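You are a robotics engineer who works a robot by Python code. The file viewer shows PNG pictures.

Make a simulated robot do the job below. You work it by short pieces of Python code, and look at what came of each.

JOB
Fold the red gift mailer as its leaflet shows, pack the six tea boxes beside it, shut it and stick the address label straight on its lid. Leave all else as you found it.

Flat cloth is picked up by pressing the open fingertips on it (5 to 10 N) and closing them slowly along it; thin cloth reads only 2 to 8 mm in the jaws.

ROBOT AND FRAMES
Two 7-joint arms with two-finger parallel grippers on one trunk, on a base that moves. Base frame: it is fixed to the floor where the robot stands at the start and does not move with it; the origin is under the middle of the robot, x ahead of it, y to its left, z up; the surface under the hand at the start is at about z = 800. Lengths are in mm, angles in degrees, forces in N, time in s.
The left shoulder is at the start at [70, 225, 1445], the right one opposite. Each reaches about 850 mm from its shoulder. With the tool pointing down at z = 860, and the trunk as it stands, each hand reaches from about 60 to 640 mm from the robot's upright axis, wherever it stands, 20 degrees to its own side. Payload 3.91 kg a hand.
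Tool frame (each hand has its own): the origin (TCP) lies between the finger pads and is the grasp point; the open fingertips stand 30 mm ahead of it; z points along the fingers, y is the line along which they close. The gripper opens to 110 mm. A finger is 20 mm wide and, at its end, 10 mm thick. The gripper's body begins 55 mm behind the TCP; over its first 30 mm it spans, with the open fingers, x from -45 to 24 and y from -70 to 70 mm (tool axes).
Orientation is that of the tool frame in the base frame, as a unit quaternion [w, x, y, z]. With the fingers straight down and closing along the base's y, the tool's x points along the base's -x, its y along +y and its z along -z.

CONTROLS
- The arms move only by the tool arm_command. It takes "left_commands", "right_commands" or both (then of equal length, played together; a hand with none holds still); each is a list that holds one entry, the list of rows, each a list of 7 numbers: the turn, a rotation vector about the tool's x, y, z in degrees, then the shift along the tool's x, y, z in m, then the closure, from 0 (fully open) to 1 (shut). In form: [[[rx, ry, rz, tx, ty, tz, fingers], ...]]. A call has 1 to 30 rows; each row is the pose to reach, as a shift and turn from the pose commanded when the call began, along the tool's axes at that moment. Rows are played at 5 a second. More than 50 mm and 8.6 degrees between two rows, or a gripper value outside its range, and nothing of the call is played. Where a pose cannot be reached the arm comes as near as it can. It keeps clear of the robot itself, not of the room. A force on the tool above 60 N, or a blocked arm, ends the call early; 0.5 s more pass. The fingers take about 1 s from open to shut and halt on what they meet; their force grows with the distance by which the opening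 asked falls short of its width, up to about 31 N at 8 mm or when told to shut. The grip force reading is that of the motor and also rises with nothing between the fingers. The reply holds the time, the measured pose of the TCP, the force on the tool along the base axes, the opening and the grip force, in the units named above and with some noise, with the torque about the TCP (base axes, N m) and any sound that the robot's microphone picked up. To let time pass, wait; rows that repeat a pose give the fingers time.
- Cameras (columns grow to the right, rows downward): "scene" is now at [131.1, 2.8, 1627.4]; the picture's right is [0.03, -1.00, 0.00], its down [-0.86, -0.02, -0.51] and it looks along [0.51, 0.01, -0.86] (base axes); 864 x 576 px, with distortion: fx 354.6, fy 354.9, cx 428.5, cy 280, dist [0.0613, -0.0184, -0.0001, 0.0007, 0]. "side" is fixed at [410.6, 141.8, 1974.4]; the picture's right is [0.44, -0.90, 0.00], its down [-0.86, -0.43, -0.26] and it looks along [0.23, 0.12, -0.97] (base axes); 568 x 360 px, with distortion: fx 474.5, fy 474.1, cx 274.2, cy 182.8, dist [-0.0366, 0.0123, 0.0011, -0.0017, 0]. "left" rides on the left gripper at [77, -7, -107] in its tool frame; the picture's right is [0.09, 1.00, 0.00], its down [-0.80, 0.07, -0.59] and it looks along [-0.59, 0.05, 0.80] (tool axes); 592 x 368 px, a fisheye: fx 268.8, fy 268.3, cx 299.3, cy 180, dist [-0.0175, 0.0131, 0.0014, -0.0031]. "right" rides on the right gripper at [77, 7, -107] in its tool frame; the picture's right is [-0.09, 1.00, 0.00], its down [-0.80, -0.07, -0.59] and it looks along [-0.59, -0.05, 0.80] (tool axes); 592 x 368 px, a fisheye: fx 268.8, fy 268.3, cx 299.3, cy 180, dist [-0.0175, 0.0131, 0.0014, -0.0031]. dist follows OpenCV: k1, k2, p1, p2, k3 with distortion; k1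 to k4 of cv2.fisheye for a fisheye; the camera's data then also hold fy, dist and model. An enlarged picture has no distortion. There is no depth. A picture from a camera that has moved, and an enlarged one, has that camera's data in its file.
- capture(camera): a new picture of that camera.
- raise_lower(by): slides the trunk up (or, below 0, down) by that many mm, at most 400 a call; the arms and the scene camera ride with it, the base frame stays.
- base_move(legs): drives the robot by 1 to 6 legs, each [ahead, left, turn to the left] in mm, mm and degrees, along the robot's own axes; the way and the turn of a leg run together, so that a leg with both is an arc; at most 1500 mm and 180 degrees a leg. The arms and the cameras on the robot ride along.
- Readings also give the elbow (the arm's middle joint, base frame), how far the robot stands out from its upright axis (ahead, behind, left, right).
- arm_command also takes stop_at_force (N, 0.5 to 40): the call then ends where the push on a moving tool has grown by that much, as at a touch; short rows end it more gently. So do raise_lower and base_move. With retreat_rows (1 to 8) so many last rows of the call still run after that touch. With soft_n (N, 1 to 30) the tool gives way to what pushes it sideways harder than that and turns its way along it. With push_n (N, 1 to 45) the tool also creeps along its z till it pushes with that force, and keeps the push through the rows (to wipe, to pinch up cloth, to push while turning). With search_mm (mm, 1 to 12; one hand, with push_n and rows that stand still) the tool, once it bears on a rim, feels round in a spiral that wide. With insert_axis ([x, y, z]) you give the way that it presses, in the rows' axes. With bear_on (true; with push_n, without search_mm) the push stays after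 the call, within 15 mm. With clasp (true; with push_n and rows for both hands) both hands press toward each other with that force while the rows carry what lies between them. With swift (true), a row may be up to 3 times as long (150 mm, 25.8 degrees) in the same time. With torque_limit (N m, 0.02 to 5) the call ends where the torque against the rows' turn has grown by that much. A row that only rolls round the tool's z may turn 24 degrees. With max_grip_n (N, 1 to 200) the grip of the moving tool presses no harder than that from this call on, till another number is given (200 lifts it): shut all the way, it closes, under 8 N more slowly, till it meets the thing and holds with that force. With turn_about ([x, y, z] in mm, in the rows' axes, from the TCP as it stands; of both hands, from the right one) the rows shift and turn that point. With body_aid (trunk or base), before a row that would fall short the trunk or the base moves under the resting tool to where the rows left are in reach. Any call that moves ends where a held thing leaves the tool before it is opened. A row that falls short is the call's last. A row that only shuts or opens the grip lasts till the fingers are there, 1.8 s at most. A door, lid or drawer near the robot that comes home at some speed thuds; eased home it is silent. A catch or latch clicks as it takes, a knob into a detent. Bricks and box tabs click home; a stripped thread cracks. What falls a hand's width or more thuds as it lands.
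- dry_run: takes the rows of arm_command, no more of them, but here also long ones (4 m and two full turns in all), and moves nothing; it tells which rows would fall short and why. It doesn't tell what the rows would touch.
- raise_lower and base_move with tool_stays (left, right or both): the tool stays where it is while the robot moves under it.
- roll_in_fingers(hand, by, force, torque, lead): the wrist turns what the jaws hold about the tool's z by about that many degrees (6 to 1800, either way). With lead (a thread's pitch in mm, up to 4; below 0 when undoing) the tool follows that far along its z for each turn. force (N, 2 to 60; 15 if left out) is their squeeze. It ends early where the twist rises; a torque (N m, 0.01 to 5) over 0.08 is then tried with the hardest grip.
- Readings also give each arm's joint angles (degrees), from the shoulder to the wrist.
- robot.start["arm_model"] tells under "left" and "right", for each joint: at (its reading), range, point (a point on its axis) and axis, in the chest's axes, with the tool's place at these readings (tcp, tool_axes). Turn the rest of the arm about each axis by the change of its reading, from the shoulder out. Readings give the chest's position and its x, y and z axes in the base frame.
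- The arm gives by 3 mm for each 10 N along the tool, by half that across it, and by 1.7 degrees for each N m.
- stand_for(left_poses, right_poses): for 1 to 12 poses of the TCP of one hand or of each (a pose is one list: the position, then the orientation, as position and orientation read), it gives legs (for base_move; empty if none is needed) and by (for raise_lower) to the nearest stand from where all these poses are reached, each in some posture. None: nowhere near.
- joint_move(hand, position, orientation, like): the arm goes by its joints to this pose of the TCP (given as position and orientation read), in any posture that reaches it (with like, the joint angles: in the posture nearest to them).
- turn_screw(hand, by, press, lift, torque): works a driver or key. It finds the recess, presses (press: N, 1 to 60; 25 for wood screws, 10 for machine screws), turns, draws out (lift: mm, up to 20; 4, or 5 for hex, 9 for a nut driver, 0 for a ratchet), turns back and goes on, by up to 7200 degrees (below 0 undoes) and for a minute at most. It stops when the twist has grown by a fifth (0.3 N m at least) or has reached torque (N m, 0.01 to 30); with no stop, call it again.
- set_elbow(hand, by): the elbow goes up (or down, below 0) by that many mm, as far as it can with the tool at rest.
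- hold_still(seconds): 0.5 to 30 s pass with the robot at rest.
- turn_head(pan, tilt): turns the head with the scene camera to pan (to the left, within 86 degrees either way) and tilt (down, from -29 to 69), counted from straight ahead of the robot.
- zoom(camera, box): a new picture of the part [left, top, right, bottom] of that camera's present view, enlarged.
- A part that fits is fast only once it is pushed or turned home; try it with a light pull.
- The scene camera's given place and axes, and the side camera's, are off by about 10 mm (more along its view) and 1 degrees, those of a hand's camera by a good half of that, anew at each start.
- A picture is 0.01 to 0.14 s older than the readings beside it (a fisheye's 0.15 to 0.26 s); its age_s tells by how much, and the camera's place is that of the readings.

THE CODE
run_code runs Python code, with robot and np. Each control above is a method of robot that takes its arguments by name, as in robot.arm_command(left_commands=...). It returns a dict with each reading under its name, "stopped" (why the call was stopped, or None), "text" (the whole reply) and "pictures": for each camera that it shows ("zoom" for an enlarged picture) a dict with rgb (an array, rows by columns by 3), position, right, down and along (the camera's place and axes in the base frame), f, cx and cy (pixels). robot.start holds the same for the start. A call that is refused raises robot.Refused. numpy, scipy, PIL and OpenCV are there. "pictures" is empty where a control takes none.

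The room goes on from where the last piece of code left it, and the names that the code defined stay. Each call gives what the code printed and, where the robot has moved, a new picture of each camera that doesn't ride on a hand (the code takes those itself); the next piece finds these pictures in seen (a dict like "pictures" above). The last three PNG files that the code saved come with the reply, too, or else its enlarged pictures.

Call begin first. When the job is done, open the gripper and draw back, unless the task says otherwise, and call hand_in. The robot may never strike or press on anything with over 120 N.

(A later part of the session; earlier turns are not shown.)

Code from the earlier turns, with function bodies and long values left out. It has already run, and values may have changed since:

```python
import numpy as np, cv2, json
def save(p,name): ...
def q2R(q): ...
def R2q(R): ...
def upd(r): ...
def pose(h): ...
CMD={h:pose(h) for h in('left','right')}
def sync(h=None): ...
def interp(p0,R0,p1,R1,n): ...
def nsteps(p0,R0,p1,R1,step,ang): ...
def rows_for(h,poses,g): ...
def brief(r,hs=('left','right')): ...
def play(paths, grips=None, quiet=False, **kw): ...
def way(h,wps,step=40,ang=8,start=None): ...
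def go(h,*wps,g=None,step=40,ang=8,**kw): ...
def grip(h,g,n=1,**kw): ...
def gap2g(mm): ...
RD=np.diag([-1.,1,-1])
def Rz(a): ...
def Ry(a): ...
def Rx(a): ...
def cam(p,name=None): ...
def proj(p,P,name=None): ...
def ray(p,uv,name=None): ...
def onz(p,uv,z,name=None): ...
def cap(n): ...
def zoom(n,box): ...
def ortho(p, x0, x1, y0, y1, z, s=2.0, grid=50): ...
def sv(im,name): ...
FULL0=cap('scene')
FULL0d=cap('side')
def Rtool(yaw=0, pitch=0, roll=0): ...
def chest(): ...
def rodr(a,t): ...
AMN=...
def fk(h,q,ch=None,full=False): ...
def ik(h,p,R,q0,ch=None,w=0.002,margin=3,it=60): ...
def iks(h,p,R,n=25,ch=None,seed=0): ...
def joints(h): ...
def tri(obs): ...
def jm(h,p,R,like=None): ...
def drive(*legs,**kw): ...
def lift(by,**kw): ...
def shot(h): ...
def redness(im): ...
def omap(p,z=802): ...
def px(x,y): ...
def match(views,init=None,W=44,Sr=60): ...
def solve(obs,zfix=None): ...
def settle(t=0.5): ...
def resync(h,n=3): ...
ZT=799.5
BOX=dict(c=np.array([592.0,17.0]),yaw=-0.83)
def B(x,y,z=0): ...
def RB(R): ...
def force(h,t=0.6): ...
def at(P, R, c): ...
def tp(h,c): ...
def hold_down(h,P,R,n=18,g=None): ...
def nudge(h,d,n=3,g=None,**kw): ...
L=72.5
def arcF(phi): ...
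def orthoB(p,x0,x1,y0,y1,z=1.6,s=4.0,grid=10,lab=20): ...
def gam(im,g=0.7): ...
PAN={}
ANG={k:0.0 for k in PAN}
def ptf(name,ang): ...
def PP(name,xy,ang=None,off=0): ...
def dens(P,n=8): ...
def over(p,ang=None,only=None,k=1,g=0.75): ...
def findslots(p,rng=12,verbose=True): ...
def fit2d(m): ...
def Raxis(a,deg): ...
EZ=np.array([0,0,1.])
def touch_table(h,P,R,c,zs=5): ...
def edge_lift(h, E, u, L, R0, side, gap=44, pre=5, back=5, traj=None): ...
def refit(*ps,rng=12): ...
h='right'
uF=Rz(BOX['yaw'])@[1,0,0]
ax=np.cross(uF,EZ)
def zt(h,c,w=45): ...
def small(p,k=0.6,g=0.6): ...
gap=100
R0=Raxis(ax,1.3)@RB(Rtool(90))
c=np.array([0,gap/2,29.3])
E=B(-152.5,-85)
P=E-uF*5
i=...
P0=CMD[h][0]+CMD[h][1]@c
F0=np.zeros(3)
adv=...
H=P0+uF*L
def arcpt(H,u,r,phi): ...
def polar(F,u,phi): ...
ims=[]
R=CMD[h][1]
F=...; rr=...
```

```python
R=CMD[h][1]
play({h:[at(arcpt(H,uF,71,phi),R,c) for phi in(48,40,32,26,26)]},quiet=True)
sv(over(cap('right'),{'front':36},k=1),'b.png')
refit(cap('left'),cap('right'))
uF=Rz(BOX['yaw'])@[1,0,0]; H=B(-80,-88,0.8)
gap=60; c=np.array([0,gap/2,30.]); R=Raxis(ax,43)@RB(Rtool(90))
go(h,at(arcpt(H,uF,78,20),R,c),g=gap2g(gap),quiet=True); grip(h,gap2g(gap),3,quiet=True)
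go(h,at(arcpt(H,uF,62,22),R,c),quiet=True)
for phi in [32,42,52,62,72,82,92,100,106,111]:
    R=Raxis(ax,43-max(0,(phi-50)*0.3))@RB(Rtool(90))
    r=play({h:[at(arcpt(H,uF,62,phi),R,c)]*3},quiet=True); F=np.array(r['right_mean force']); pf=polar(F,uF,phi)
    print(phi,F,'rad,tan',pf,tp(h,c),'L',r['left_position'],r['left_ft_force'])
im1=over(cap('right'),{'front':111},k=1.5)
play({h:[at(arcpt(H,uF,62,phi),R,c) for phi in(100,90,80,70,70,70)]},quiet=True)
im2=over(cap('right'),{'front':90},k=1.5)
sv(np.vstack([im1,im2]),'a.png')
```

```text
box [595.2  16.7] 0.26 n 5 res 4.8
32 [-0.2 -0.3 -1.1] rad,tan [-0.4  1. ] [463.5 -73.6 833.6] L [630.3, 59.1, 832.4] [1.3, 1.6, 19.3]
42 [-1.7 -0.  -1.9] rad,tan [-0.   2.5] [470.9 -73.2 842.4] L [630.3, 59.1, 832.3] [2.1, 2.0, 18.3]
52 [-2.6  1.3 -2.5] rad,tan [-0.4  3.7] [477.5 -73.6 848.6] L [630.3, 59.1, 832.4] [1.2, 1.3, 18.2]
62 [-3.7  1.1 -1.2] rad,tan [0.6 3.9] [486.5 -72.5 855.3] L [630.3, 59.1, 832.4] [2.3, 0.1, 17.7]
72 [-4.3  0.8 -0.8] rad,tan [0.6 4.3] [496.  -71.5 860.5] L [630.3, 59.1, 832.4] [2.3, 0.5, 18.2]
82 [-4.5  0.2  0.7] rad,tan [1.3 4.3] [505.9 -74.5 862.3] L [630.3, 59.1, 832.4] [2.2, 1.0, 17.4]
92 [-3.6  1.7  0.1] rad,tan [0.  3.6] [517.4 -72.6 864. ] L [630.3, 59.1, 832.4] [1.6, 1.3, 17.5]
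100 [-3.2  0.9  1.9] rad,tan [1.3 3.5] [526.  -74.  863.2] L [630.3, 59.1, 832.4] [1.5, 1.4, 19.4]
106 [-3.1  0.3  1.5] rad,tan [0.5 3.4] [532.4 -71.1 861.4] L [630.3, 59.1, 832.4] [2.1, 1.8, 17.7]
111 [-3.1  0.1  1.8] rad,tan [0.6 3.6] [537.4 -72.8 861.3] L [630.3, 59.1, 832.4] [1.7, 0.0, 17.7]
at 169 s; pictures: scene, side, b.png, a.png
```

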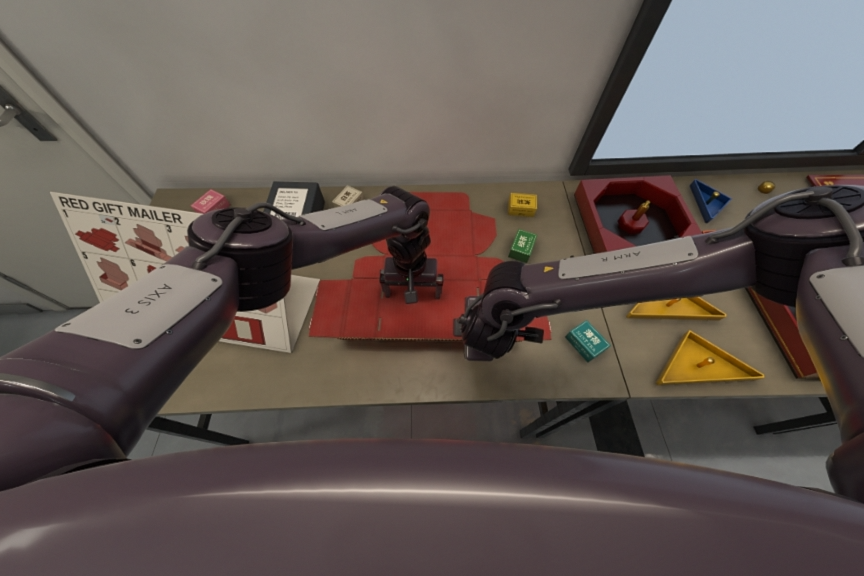

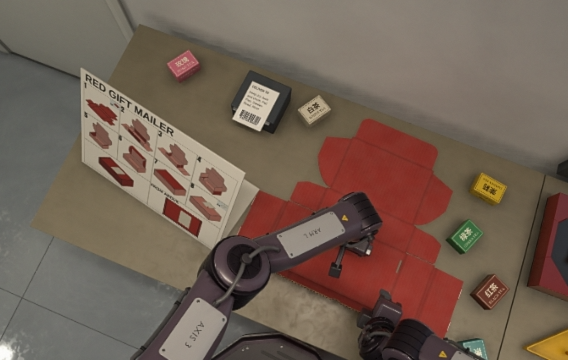

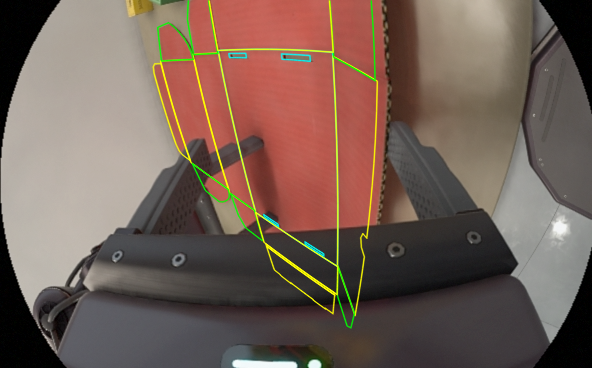

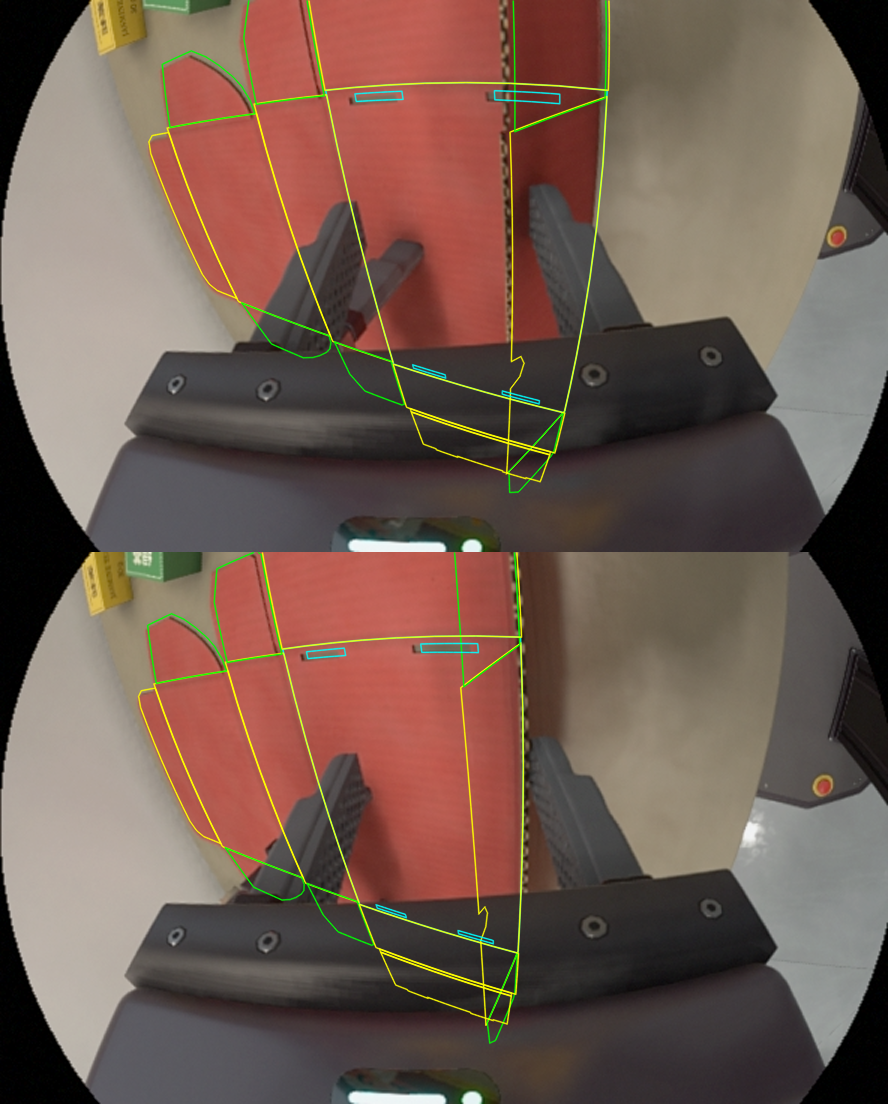

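```python
play({h:[at(arcpt(H,uF,62,phi),R,c) for phi in(60,50,45,45)]},quiet=True)
pr=cap('right'); pl=cap('left'); ps=zoom('scene',[290,230,570,390])
m=findslots(pr)+findslots(pl)+findslots(ps); print(m)
m=[a for a in m if a[2]>0.8]; fit2d(m)
def fan(p,name,xy,angs,k=2,ang=None,g=0.75):
    im=cv2.resize(gam(p['rgb'],g),None,fx=k,fy=k,interpolation=cv2.INTER_CUBIC); hinge=name if isinstance(name,str) else name[1]; pn=name if isinstance(name,str) else name[0]
    for a in angs:
        P=PP(pn,np.linspace(xy[0],xy[1],8),{**(ang or {}),hinge:a}); uv=(proj(p,P)+0.5)*k-0.5
        cv2.polylines(im,[(uv*16).astype(np.int32)],False,(0,255,255),1,cv2.LINE_AA,4); cv2.putText(im,str(a),tuple(uv[0].astype(int).tolist()),0,0.4,(255,255,0),1)
    return im
sv(fan(pr,'front',[(-152.5,-115),(-152.5,-100)],range(50,100,10)),'a.png')
```

```text
[(array([  42. , -116.7]), array([639.4, -99.8]), 0.9527278542518616), (array([ -42. , -116.7]), array([ 556. , -101.2]), 0.9807865619659424), (array([  42. , -116.7]), array([640.7, -99.8]), 0.8413599133491516), (array([-42. , 116.7]), array([553. , 133.2]), 0.9171446561813354), (array([ -42. , -116.7]), array([ 557.4, -100.8]), 0.8382541537284851), (array([  42. , -116.7]), array([ 641. , -100.8]), 0.9745628833770752), (array([-42. , 116.7]), array([553.6, 131.9]), 0.9732412695884705)]
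box [596.9  16.2] 0.75 n 7 res 1.1
at 170 s; pictures: scene, side, a.png
```

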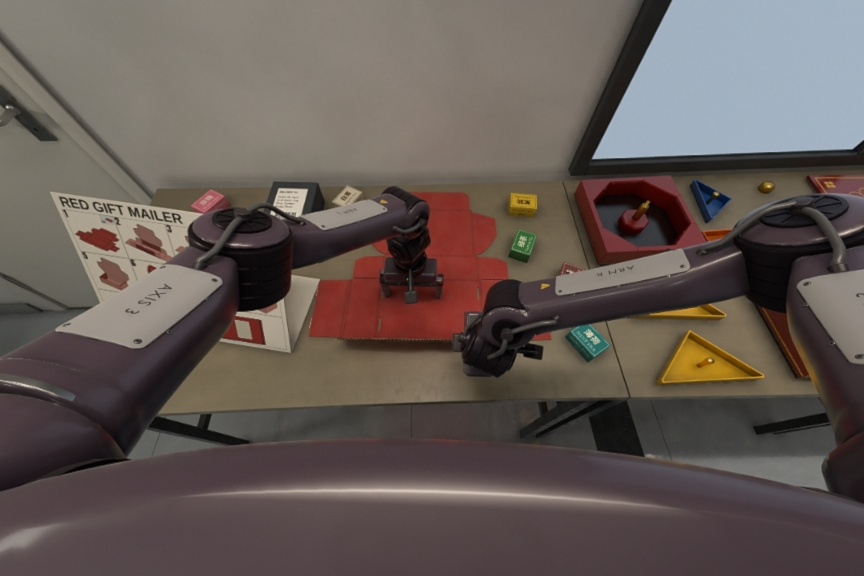

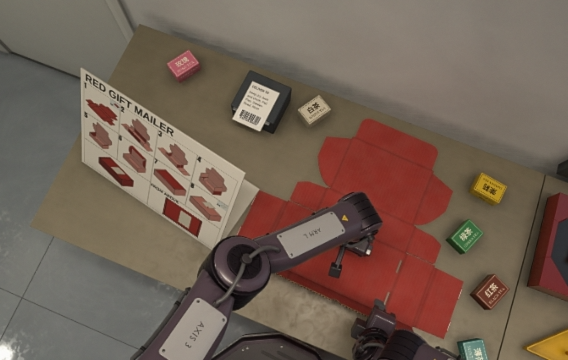

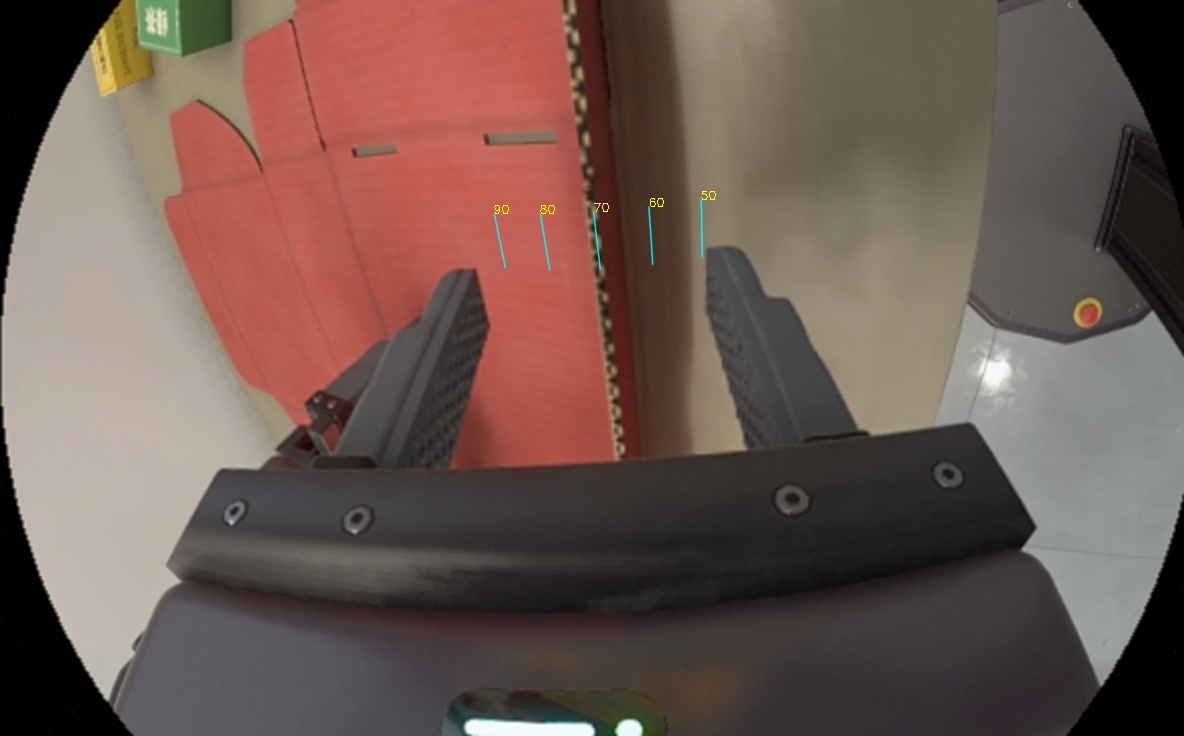

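```python
uF=Rz(BOX['yaw'])@[1,0,0]; ax=np.cross(uF,EZ); H=B(-80,-88,0.8)
R=Raxis(ax,22)@RB(Rtool(90))
play({h:[at(arcpt(H,uF,62,phi),R,c) for phi in range(50,112,8)]},quiet=True)
for phi in [115,124,131,137]:
    r=play({h:[at(arcpt(H,uF,62,phi),R,c)]*3},quiet=True); F=np.array(r['right_mean force']); pf=polar(F,uF,phi)
    print(phi,F,'rad,tan',pf,tp(h,c),'L',r['left_position'],r['left_ft_force'])
im1=fan(cap('right'),'front',[(-152.5,-115),(-152.5,-100)],range(120,160,10),k=1.5)
play({h:[at(arcpt(H,uF,62,phi),R,c) for phi in(128,118,108,98,88,78,68,68,68)]},quiet=True)
im2=fan(cap('right'),'front',[(-152.5,-115),(-152.5,-100)],range(70,110,5),k=1.5)
settle(10)
im3=fan(cap('right'),'front',[(-152.5,-115),(-152.5,-100)],range(70,110,5),k=1.5)
sv(np.vstack([im1[:350],im2[:350],im3[:350]]),'a.png')
```

```text
115 [-4.1  0.5 -0.5] rad,tan [-2.2  3.5] [544.8 -73.4 858.3] L [630.3, 59.1, 832.4] [1.8, 1.4, 18.1]
124 [-3.9 -0.9  0.9] rad,tan [-1.5  3.8] [551.1 -72.6 853.2] L [630.3, 59.1, 832.4] [2.0, 2.0, 17.6]
131 [-3.9 -0.3  1.9] rad,tan [-1.1  4.2] [559.  -73.  848.9] L [630.3, 59.1, 832.4] [2.1, 1.1, 18.5]
137 [-5.1 -0.6  4.8] rad,tan [-0.5  7. ] [562.2 -73.  845.9] L [630.2, 59.1, 832.4] [2.0, 1.4, 17.8]
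at 187 s; pictures: scene, side, a.png
```

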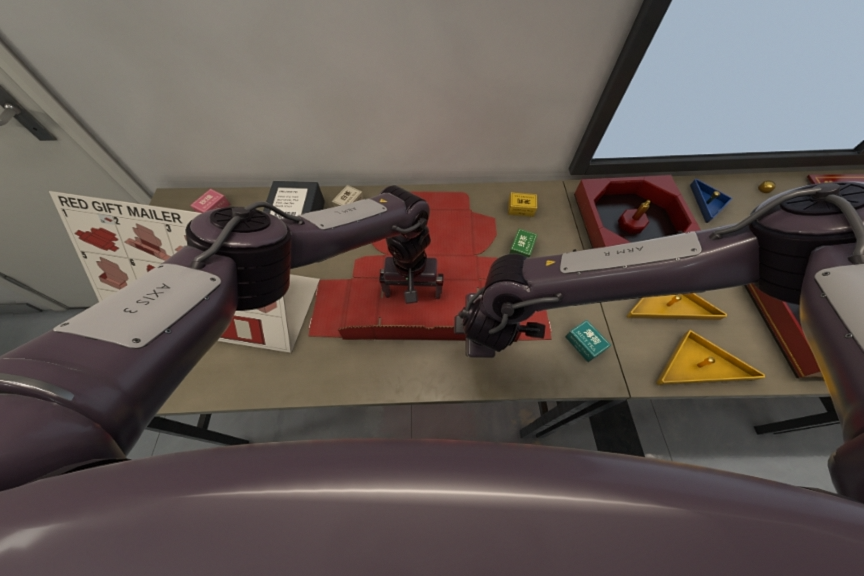

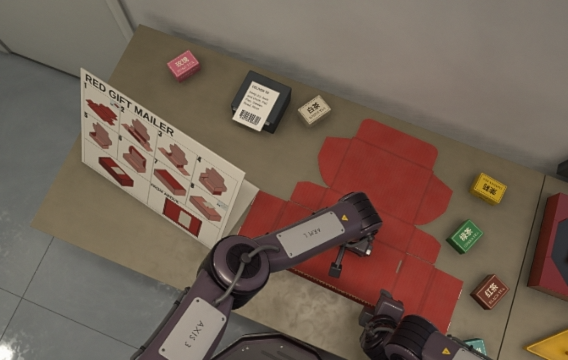

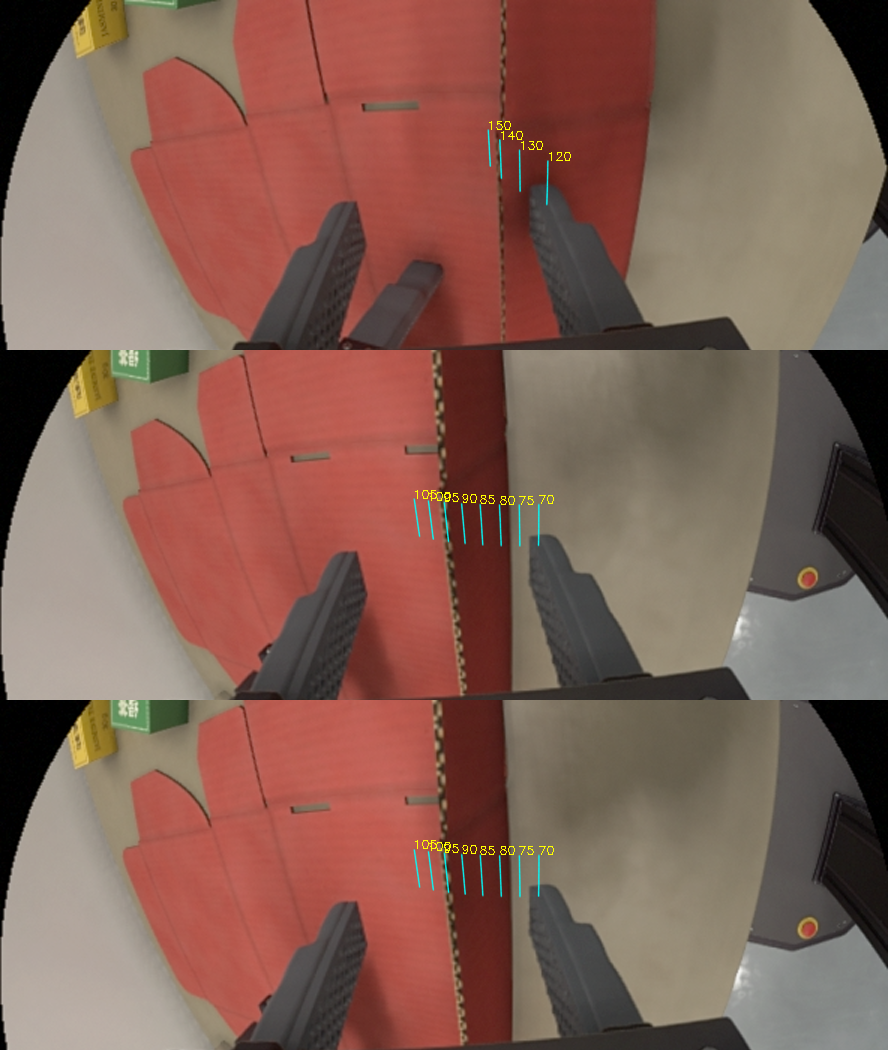

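```python
ANG['front']=95.5
go('right',CMD['right'][0]+[-10,0,70],quiet=True)
go('right',([520,-170,1000],Rx(70)@Rtool(90)),g=gap2g(60))
print(joints('right'))
def gview(p,h,plane,s=3):
    P0,R=pose(h); a=np.arange(-130*s,130*s)/s; z=np.arange(-300*s,50*s)/s
    Zg,Ag=np.meshgrid(z,a)
    X=np.stack([Ag.ravel()*(plane=='x'),Ag.ravel()*(plane=='y'),Zg.ravel()],1)@R.T+P0
    uv=proj(p,X).astype(np.float32); im=gam(cv2.remap(p['rgb'],uv[:,0].reshape(Zg.shape),uv[:,1].reshape(Zg.shape),cv2.INTER_CUBIC),0.55)
    ov=im.copy()
    for v in range(-120,130,20): cv2.line(ov,(0,(v+130)*s),(im.shape[1],(v+130)*s),(255,255,255),1); cv2.putText(im,str(v),(2,(v+130)*s-2),0,0.4,(255,255,0),1)
    for v in range(-300,50,20): cv2.line(ov,((v+300)*s,0),((v+300)*s,im.shape[0]),(255,255,255),1); cv2.putText(im,str(v),((v+300)*s+2,12),0,0.4,(0,255,255),1)
    return cv2.addWeighted(ov,0.3,im,0.7,0)
def zat(n,P,w,asp=1.0):
    p=cap(n); uv=proj(p,P)[0]; H_,W_=p['rgb'].shape[:2]
    return zoom(n,[max(0,uv[0]-w*asp),max(0,uv[1]-w),min(W_,uv[0]+w*asp),min(H_,uv[1]+w)])
p=zat('scene',tp('right',[0,0,-110]),90,1.5); sv(gview(p,'right','y'),'a.png')
go('right',([520,-170,1000],Rx(70)@Rtool(0)))
print(joints('right'))
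p=zat('scene',tp('right',[0,0,-110]),90,1.5); sv(gview(p,'right','x'),'b.png')
```

```text
t=190.8 | R p=[521.5, -171.6, 1000.6] F=[0.8, -0.2, -0.1] gap=60.5 gf=0.1
[  65.4   63.7 -110.6   91.4   -9.1   50.2   40.2]
t=193.6 | R p=[521.3, -171.1, 1000.5] F=[0.0, -0.4, -0.1] gap=60.5 gf=0.2
[ 52.5  64.7 -91.5  91.2 -22.6  48.6 122.3]
at 194 s; pictures: scene, side, a.png, b.png
```

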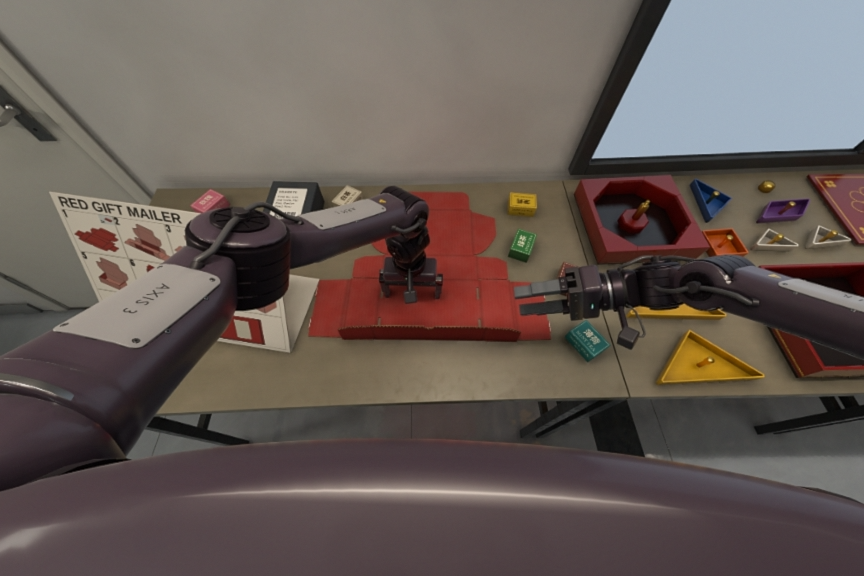

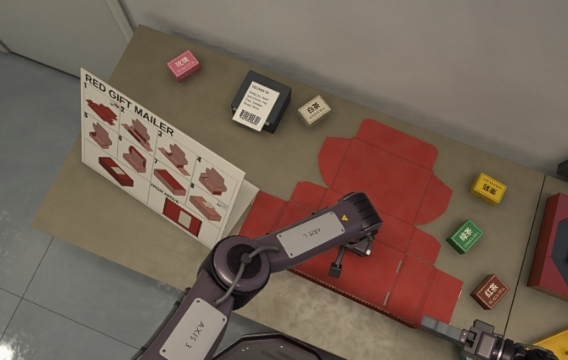

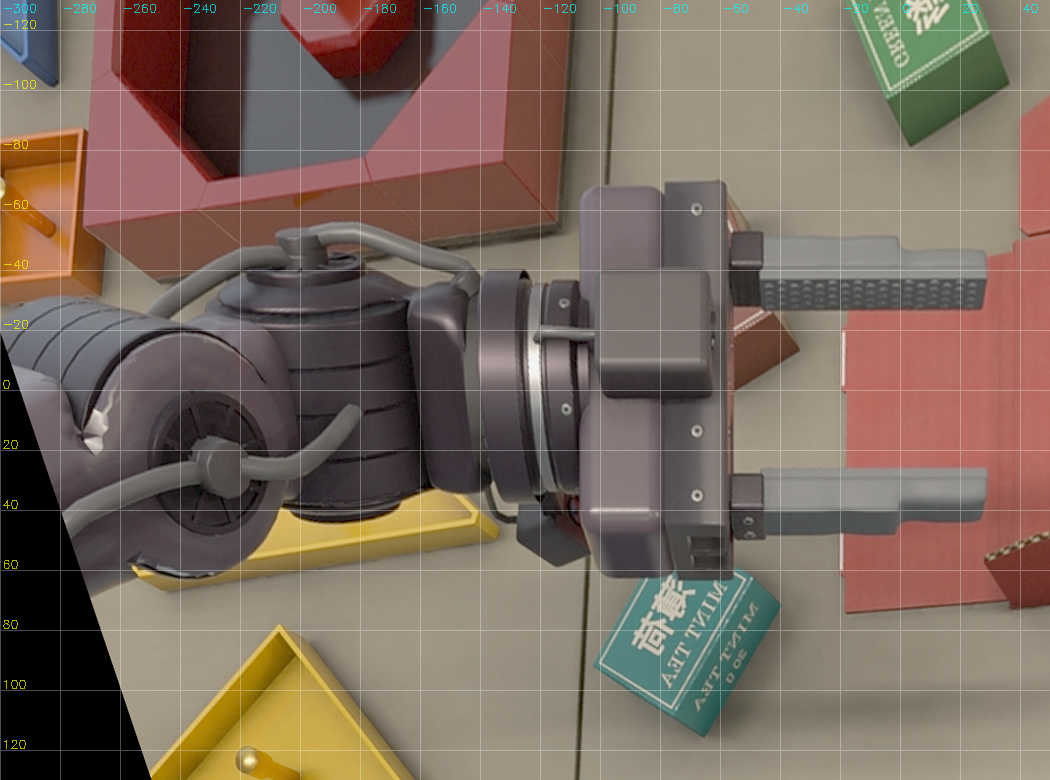

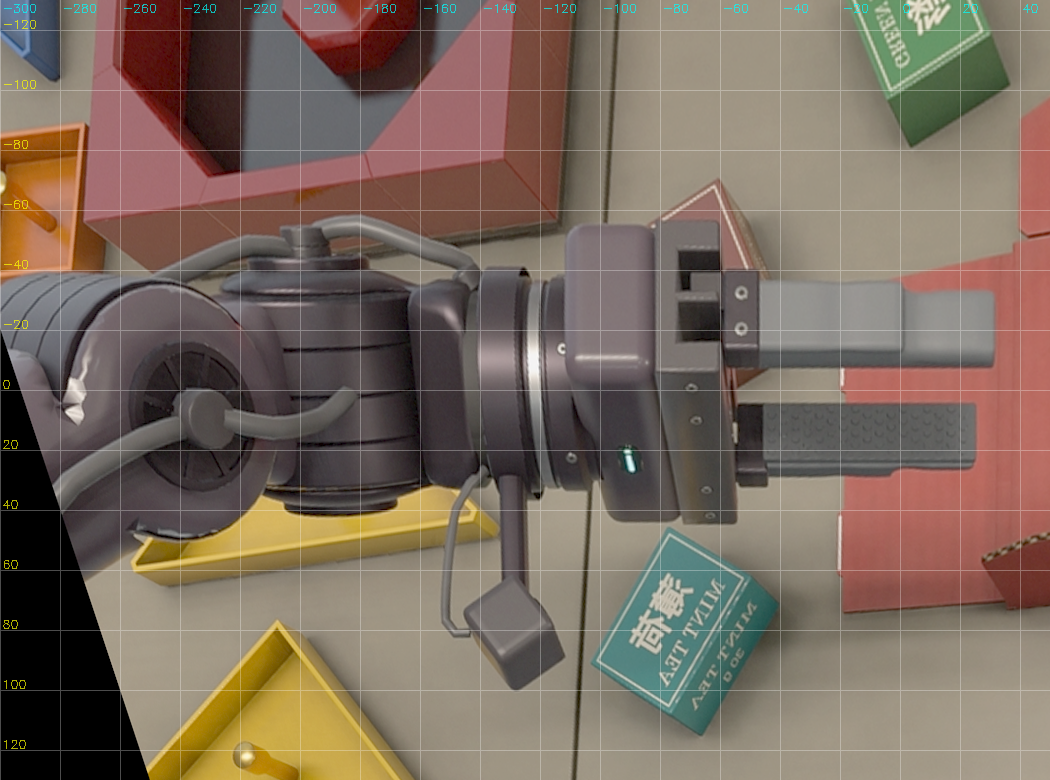

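```python
# jasmine top corners in both zooms via ortho at trial heights
go('right',([470,-230,1020],RD),quiet=True)
Zr=zoom('scene',[490,180,640,380]); Zrd=zoom('side',[430,160,540,360])
ims=[np.hstack([ortho(p,460,960,-400,-160,z,2.0,20) for p in (Zr,Zrd)]) for z in (845,)]
sv(gam(ims[0]),'a.png')
for nm,a,b in [('top right',(298,205),(246,173)),('top left',(104,178),(81,68)),('bot right',(308,322),(216,251)),('base back right',(333,259),(260,189))]:
    print(nm,*tri([(FULL0,a),(FULL0d,b)]))
Zl=zoom('scene',[180,170,380,245]); Zld=zoom('side',[150,35,345,145])
sv(gam(np.vstack([ortho(p,780,1000,180,700,845,2.2,20) for p in (Zl,Zld)])),'b.png')
```

```text
top right [ 630.8  295.6 1060.9] [0.1 0.1]
top left [ 688.2  716.7 1060.7] [0.2 0.2]
bot right [480.8 320.6 799.2] [1.2 1.2]
base back right [669.  290.3 802.5] [0. 0.]
at 196 s; pictures: scene, side, a.png, b.png
```

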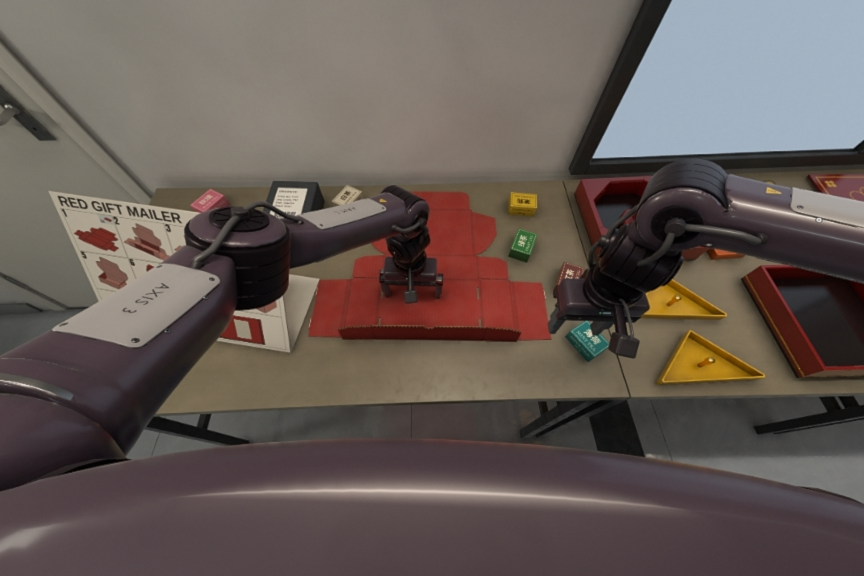

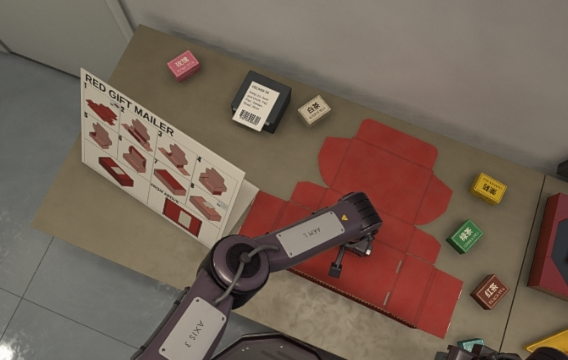

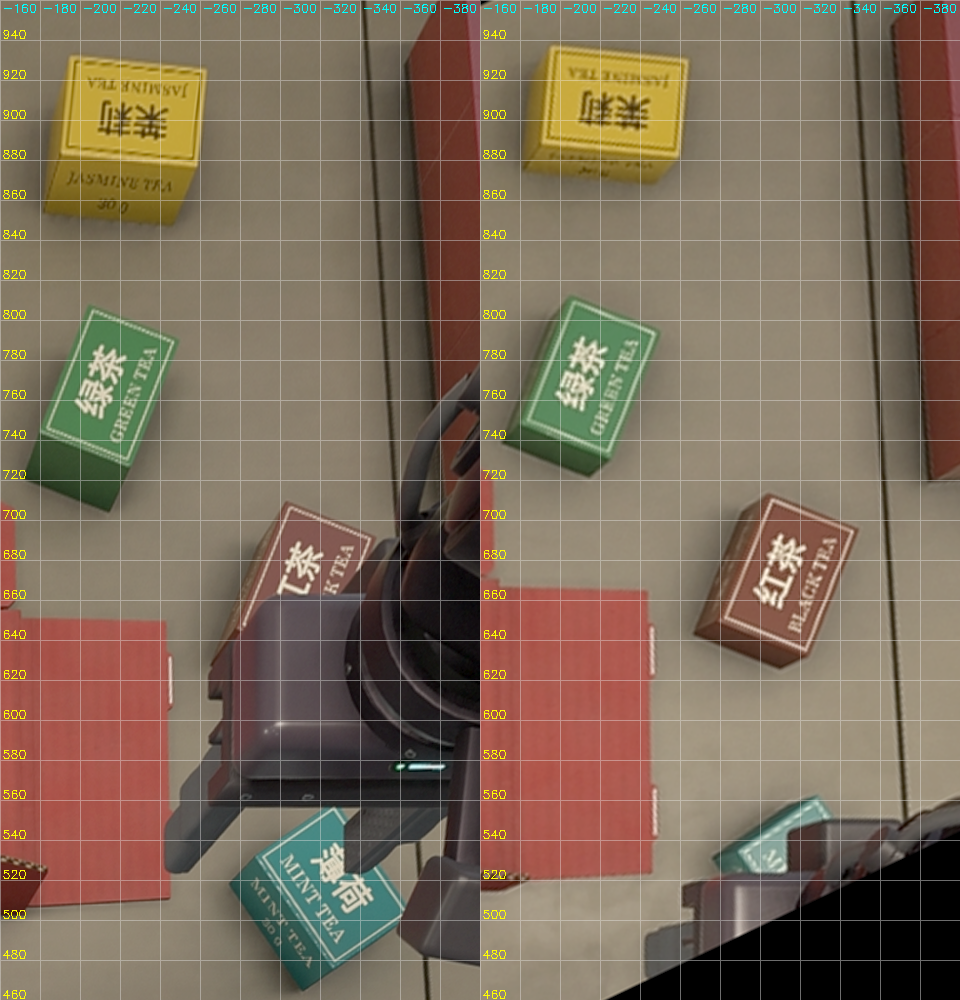

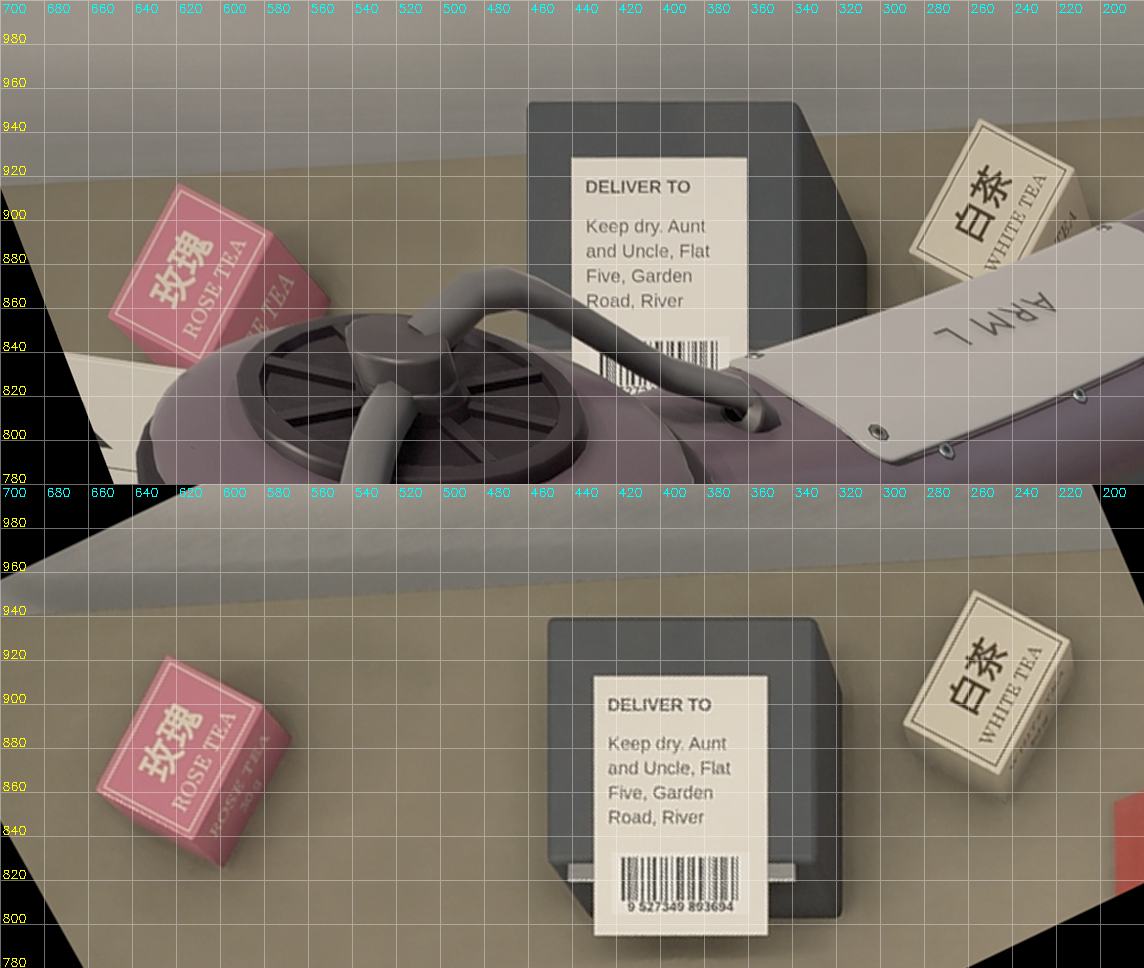

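```python
from matplotlib.path import Path as MPath
```

```text
Traceback (most recent call last):
  File "code28", line 2, in <module>
    from matplotlib.path import Path as MPath
ModuleNotFoundError: No module named 'matplotlib'
at 196 s; pictures: none, as the robot has not moved
```

```python
def polypts(poly,st=5):
    poly=np.array(poly,np.float32); lo=poly.min(0); hi=poly.max(0)
    g=np.array([(x,y) for x in np.arange(lo[0]+1,hi[0],st) for y in np.arange(lo[1]+1,hi[1],st) if cv2.pointPolygonTest(poly,(float(x),float(y)),False)>0]).reshape(-1,2)
    e=[np.linspace(poly[i],poly[(i+1)%len(poly)],max(2,int(np.linalg.norm(poly[i]-poly[(i+1)%len(poly)])/2.5))) for i in range(len(poly))]
    return np.vstack([g]+e)
PPTS={n:polypts(PAN[n][3]) for n in PAN}
def boxpts(c,yaw,sz,z0=ZT,st=6):
    a,b,hh=sz; xs=np.linspace(-a/2,a/2,int(a/st)+2); ys=np.linspace(-b/2,b/2,int(b/st)+2); zs=np.linspace(0,hh,int(hh/st)+2)
    P=np.array([(x,y,z) for x in xs for y in ys for z in zs if abs(x)==a/2 or abs(y)==b/2 or z==hh]); return P@Rz(yaw).T+[c[0],c[1],z0]
TEA={'jasmine':((912,-228),85),'green':((773,-215),-22),'black':((676,-312),-23),'mint':((522,-328),35),'white':((914,253),-28),'rose':((884,620),-29)}
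def quad(a,b,c,d,n=40):
    a,b,c,d=map(np.array,(a,b,c,d)); return np.vstack([np.linspace(a+(d-a)*t,b+(c-b)*t,n) for t in np.linspace(0,1,n)])
OBS={k:boxpts(v[0],v[1],(72,52,39)) for k,v in TEA.items()}
OBS['leaflet']=np.vstack([quad((481,321,800),(538,742,800),(688,717,1061),(631,296,1061)),quad((669,290,800),(726,711,800),(688,717,1061),(631,296,1061)),quad((481,321,801),(538,742,801),(726,711,801),(669,290,801))])
OBS['disp']=boxpts((872,383),0,(115,120,75),st=10)
OBS['octa']=boxpts((850,-530),3,(260,290,75),st=12)
OBS['tri']=np.vstack([boxpts((620,-530),0,(130,200,45),st=15),boxpts((490,-540),0,(120,190,45),st=15)])
def gparts(gap,h):
    g=gap/2; sy=7 if h=='right' else -7
    P=[]
    for s,n in((1,'+'),(-1,'-')):
        P+=[('tip'+n,(0,s*(g+5),15),(10,5,15)),('fing'+n,(0,s*(g+7.5),-23.5),(11,7.5,23.5)),('car'+n,(0,s*(g+9),-52),(14,9,5))]
    P+=[('body',(0,0,-81),(24,max(64,g+16),26)),('bump',(-34,0,-80),(11,22,21)),('cam',(84,sy,-123),(19,17,19)),('stalk',(55,sy,-130),(20,8,14))]
    return P
def sdbox(X,c,hs):
    q=np.abs(X-np.array(c))-np.array(hs); return np.linalg.norm(np.maximum(q,0),axis=1)+np.minimum(q.max(1),0)
def sdcap(X,a,b,r):
    d=b-a; t=np.clip((X-a)@d/(d@d),0,1); return np.linalg.norm(X-a-t[:,None]*d,axis=1)-r
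def gcorners(h,p,R,gap):
    return np.array([p+R@(np.array(c)+np.array(hs)*[i,j,k]) for n,c,hs in gparts(gap,h) for i in(-1,1) for j in(-1,1) for k in(-1,1)])
def clear(h,p,R,gap,ang=None,q=None,ch=None,thr=12,skip=(),extra=None):
    sets={n:PP(n,PPTS[n],ang) for n in PAN}; sets.update(OBS); sets.update(extra or {}); out=[]
    caps=[('wrist',p+R@[0,0,-140],p+R@[0,0,-190],42)]
    if q is not None:
        _,_,pts,axs=fk(h,q,ch,True); caps+=[('j6',pts[5]-axs[5]*18,pts[5]+axs[5]*18,40),('j5',pts[4]-axs[4]*18,pts[4]+axs[4]*18,42),('fore',pts[3],pts[4],42),('upper',pts[1],pts[3],62)]
    for n,W in sets.items():
        if n in skip: continue
        X=(W-p)@R; best=[]
        if np.min(np.linalg.norm(X,axis=1))<200:
            for pn,c,hs in gparts(gap,h): best.append((sdbox(X,c,hs).min(),pn))
        for pn,a,b,r in caps: best.append((sdcap(W,a,b,r).min(),pn))
        for d,pn in best:
            if d<thr: out.append((round(float(d),1),pn,n))
    for pn,c,hs in gparts(gap,h):
        d=(p+R@np.array(c))[2]-np.abs(R[2])@np.array(hs)-ZT
        if d<thr: out.append((round(float(d),1),pn,'table'))
    for pn,a,b,r in caps:
        d=min(a[2],b[2])-r-ZT
        if d<thr: out.append((round(float(d),1),pn,'table'))
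    return sorted(out)
def chk(h,path,gap,angs=None,q0=None,ch=None,thr=10,skip=(),every=1,notip=True):
    q=joints(h) if q0 is None else np.array(q0,float); m=AMN[h]
    for i,(p,R) in enumerate(path):
        q,e=ik(h,p,R,q,ch)
        if i%every==0 or i==len(path)-1:
            cl=clear(h,p,R,gap,angs[i] if isinstance(angs,list) else angs,q,ch,thr,skip)
            if notip: cl=[c for c in cl if not c[1].startswith('tip') or c[2] in OBS]
            print(i,p.round(0),'e%.0f'%e,q.round(0),cl[:5])
    return q
# plan: edge lift at right wing's outer edge, pushing +y
ch=chest()
for dx,dz in((100,-40),(130,-80)):
    c2=(ch[0]+[dx,0,dz],ch[1]); print(dx,dz)
    u=Rz(BOX['yaw'])@[0,1,0]; ax=np.cross(u,EZ); c=np.array([0,-50,29.3]); E=B(250,-175.5)
    path=[at(E+EZ*z,Raxis(ax,t)@RB(RD),c) for z,t in((1,1),(5,15),(11,40),(30,45),(50,60),(60,75))]
    chk('right',path,100,q0=[70,10,-110,55,-60,0,140],ch=c2)
    chk('left',[(B(40,0,31),RB(RD))],110,ch=c2)
```

```text
100 -40
0 [ 849. -107.  831.] e43 [  74.   -6. -144.   25.  -40.   37.  148.] []
1 [ 849. -115.  846.] e21 [  75.    1. -144.   27.  -25.   44.  152.] []
2 [ 849. -137.  865.] e11 [  66.    9. -136.   15.   -0.   62.  157.] []
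3 [ 849. -141.  886.] e6 [  64.    8. -131.    9.    0.   69.  155.] []
4 [ 849. -156.  907.] e27 [  63.   17. -118.   18.   11.   75.  159.] []
5 [ 849. -171.  915.] e68 [  58.   20. -103.   21.   13.   84.  157.] []
0 [637.  17. 830.] e0 [ 62.  11. -99.  69. -67. -21. 147.] []
130 -80
0 [ 849. -107.  831.] e0 [  71.  -10. -136.   12.  -57.   35.  130.] []
1 [ 849. -115.  846.] e0 [ 70.  -3. -95.   7. -67.  16. 100.] []
2 [ 849. -137.  865.] e0 [ 69.   9. -99.  14. -60.  46. 100.] []
3 [ 849. -141.  886.] e0 [ 70.  12. -97.  15. -63.  50.  98.] []
4 [ 849. -156.  907.] e0 [  68.   15. -105.   15.  -49.   73.  107.] []
5 [ 849. -171.  915.] e0 [  60.   15. -103.    7.   -2.   91.  145.] []
0 [637.  17. 830.] e0 [ 64.  15. -96.  83. -73. -23. 156.] []
at 196 s; pictures: none, as the robot has not moved
```

```python
def look(k=1,box=(290,200,570,420),fit=True,hands=('left','right')):
    ps=zoom('scene',box); hp=[cap(h) for h in hands]
    if fit:
        m=[]
        for p in [ps]+hp: m+=[a for a in findslots(p) if a[2]>0.8]
        if len({tuple(a[0]) for a in m})>=2: fit2d(m)
        else: print('few slots',m)
    sv(over(ps),'a.png')
    if hp: sv(np.vstack([over(p,k=1.5) for p in hp]),'b.png')
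    return ps
sync('left'); p,R=CMD['left']
d=np.array([-95,-6,0.])
r=play({'left':[(p,R)]*4+[(p+d*t+[0,-3*np.sin(np.pi*t),0],R) for t in np.linspace(0,1,21)[1:]]+[(p+d,R)]*2},push_n=9,bear_on=True)
BOX['c']=BOX['c']+d[:2]
look();
```

```text
t=201.3 | L p=[530.5, 54.6, 832.4] F=[3.1, 0.1, 9.5] gap=109.9 gf=0.0
few slots []
at 201 s; pictures: scene, side, a.png, b.png
```

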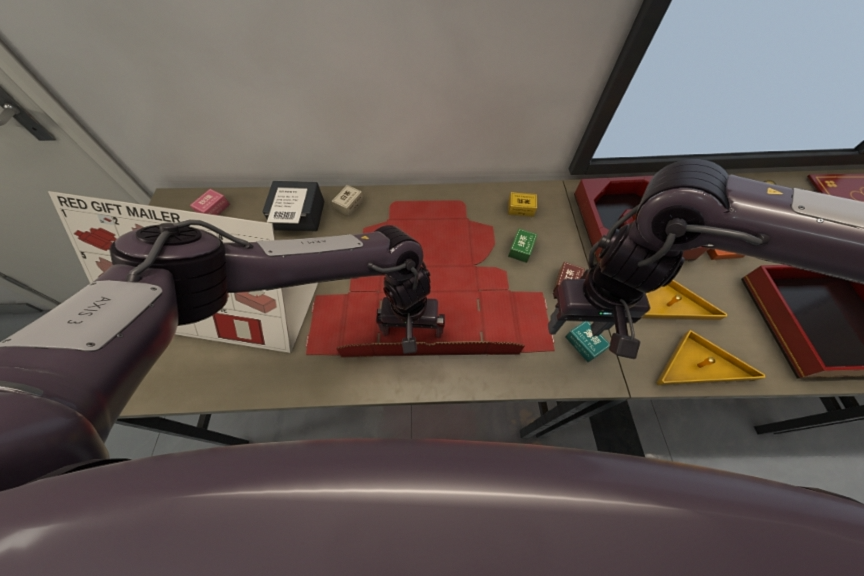

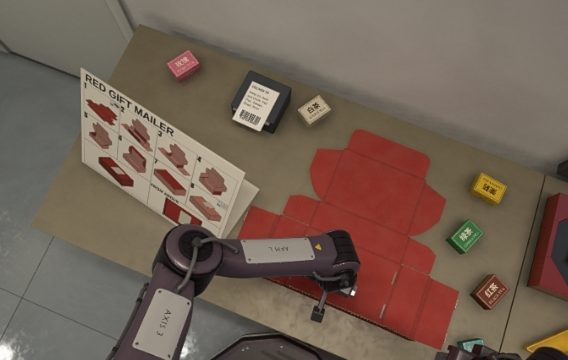

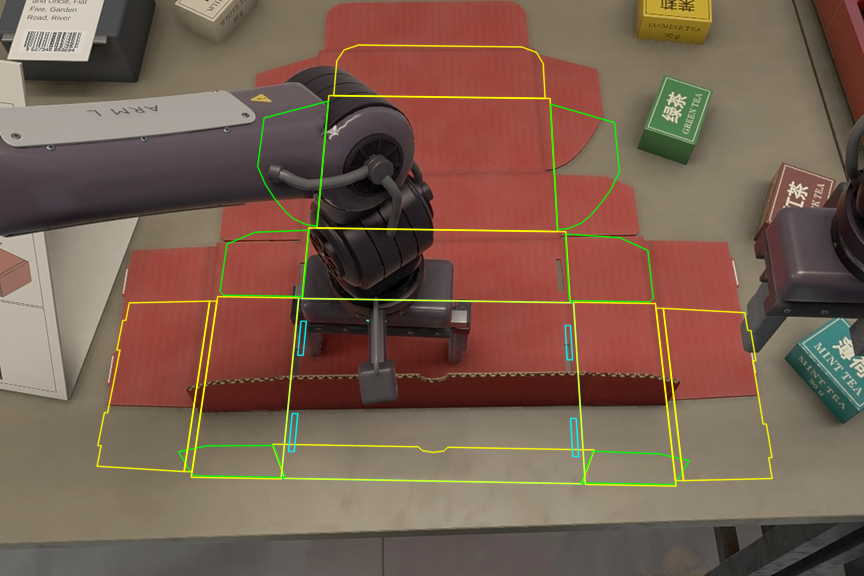

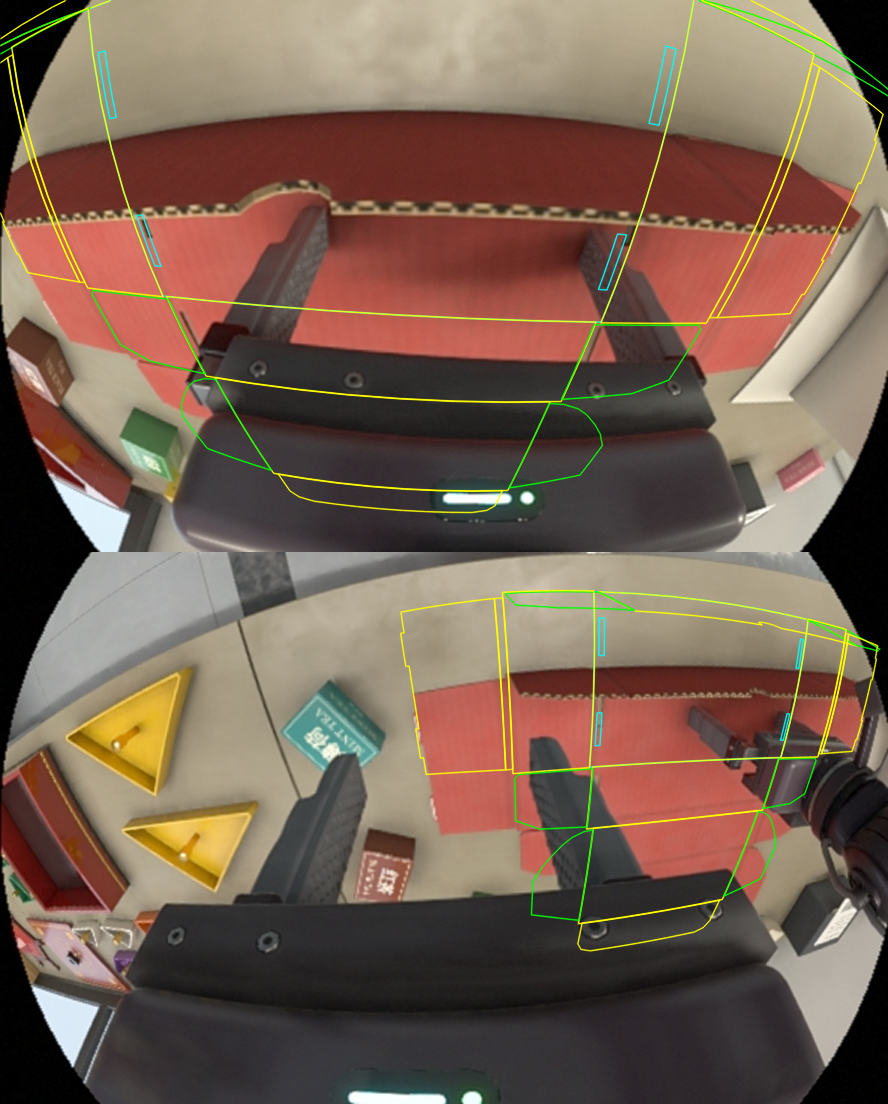

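```python
BOX['c']=np.array([560.,13]); look(hands=('right',))
sync('left'); p,R=CMD['left']
go('left',[p[0],p[1]-20,ZT+38],quiet=True); 
go('left',([p[0],35,ZT+36],Rtool(0)),quiet=True)
r=go('left',[437,30,ZT+36],step=6)
go('left',[470,30,ZT+40],quiet=True)
go('left',[470,120,ZT+170],quiet=True) if False else go('left',[470,30,ZT+130],[450,130,ZT+170],quiet=True)
BOX['c']=np.array([505.,10]); look();
```

```text
box [560.3  12.8] 3.97 n 2 res 0.4
t=207.2 | L p=[437.9, 29.5, 834.6] F=[0.1, -0.2, 0.0] gap=109.7 gf=0.0
box [507.1  14.9] 0.1 n 8 res 1.5
at 210 s; pictures: scene, side, a.png, b.png
```

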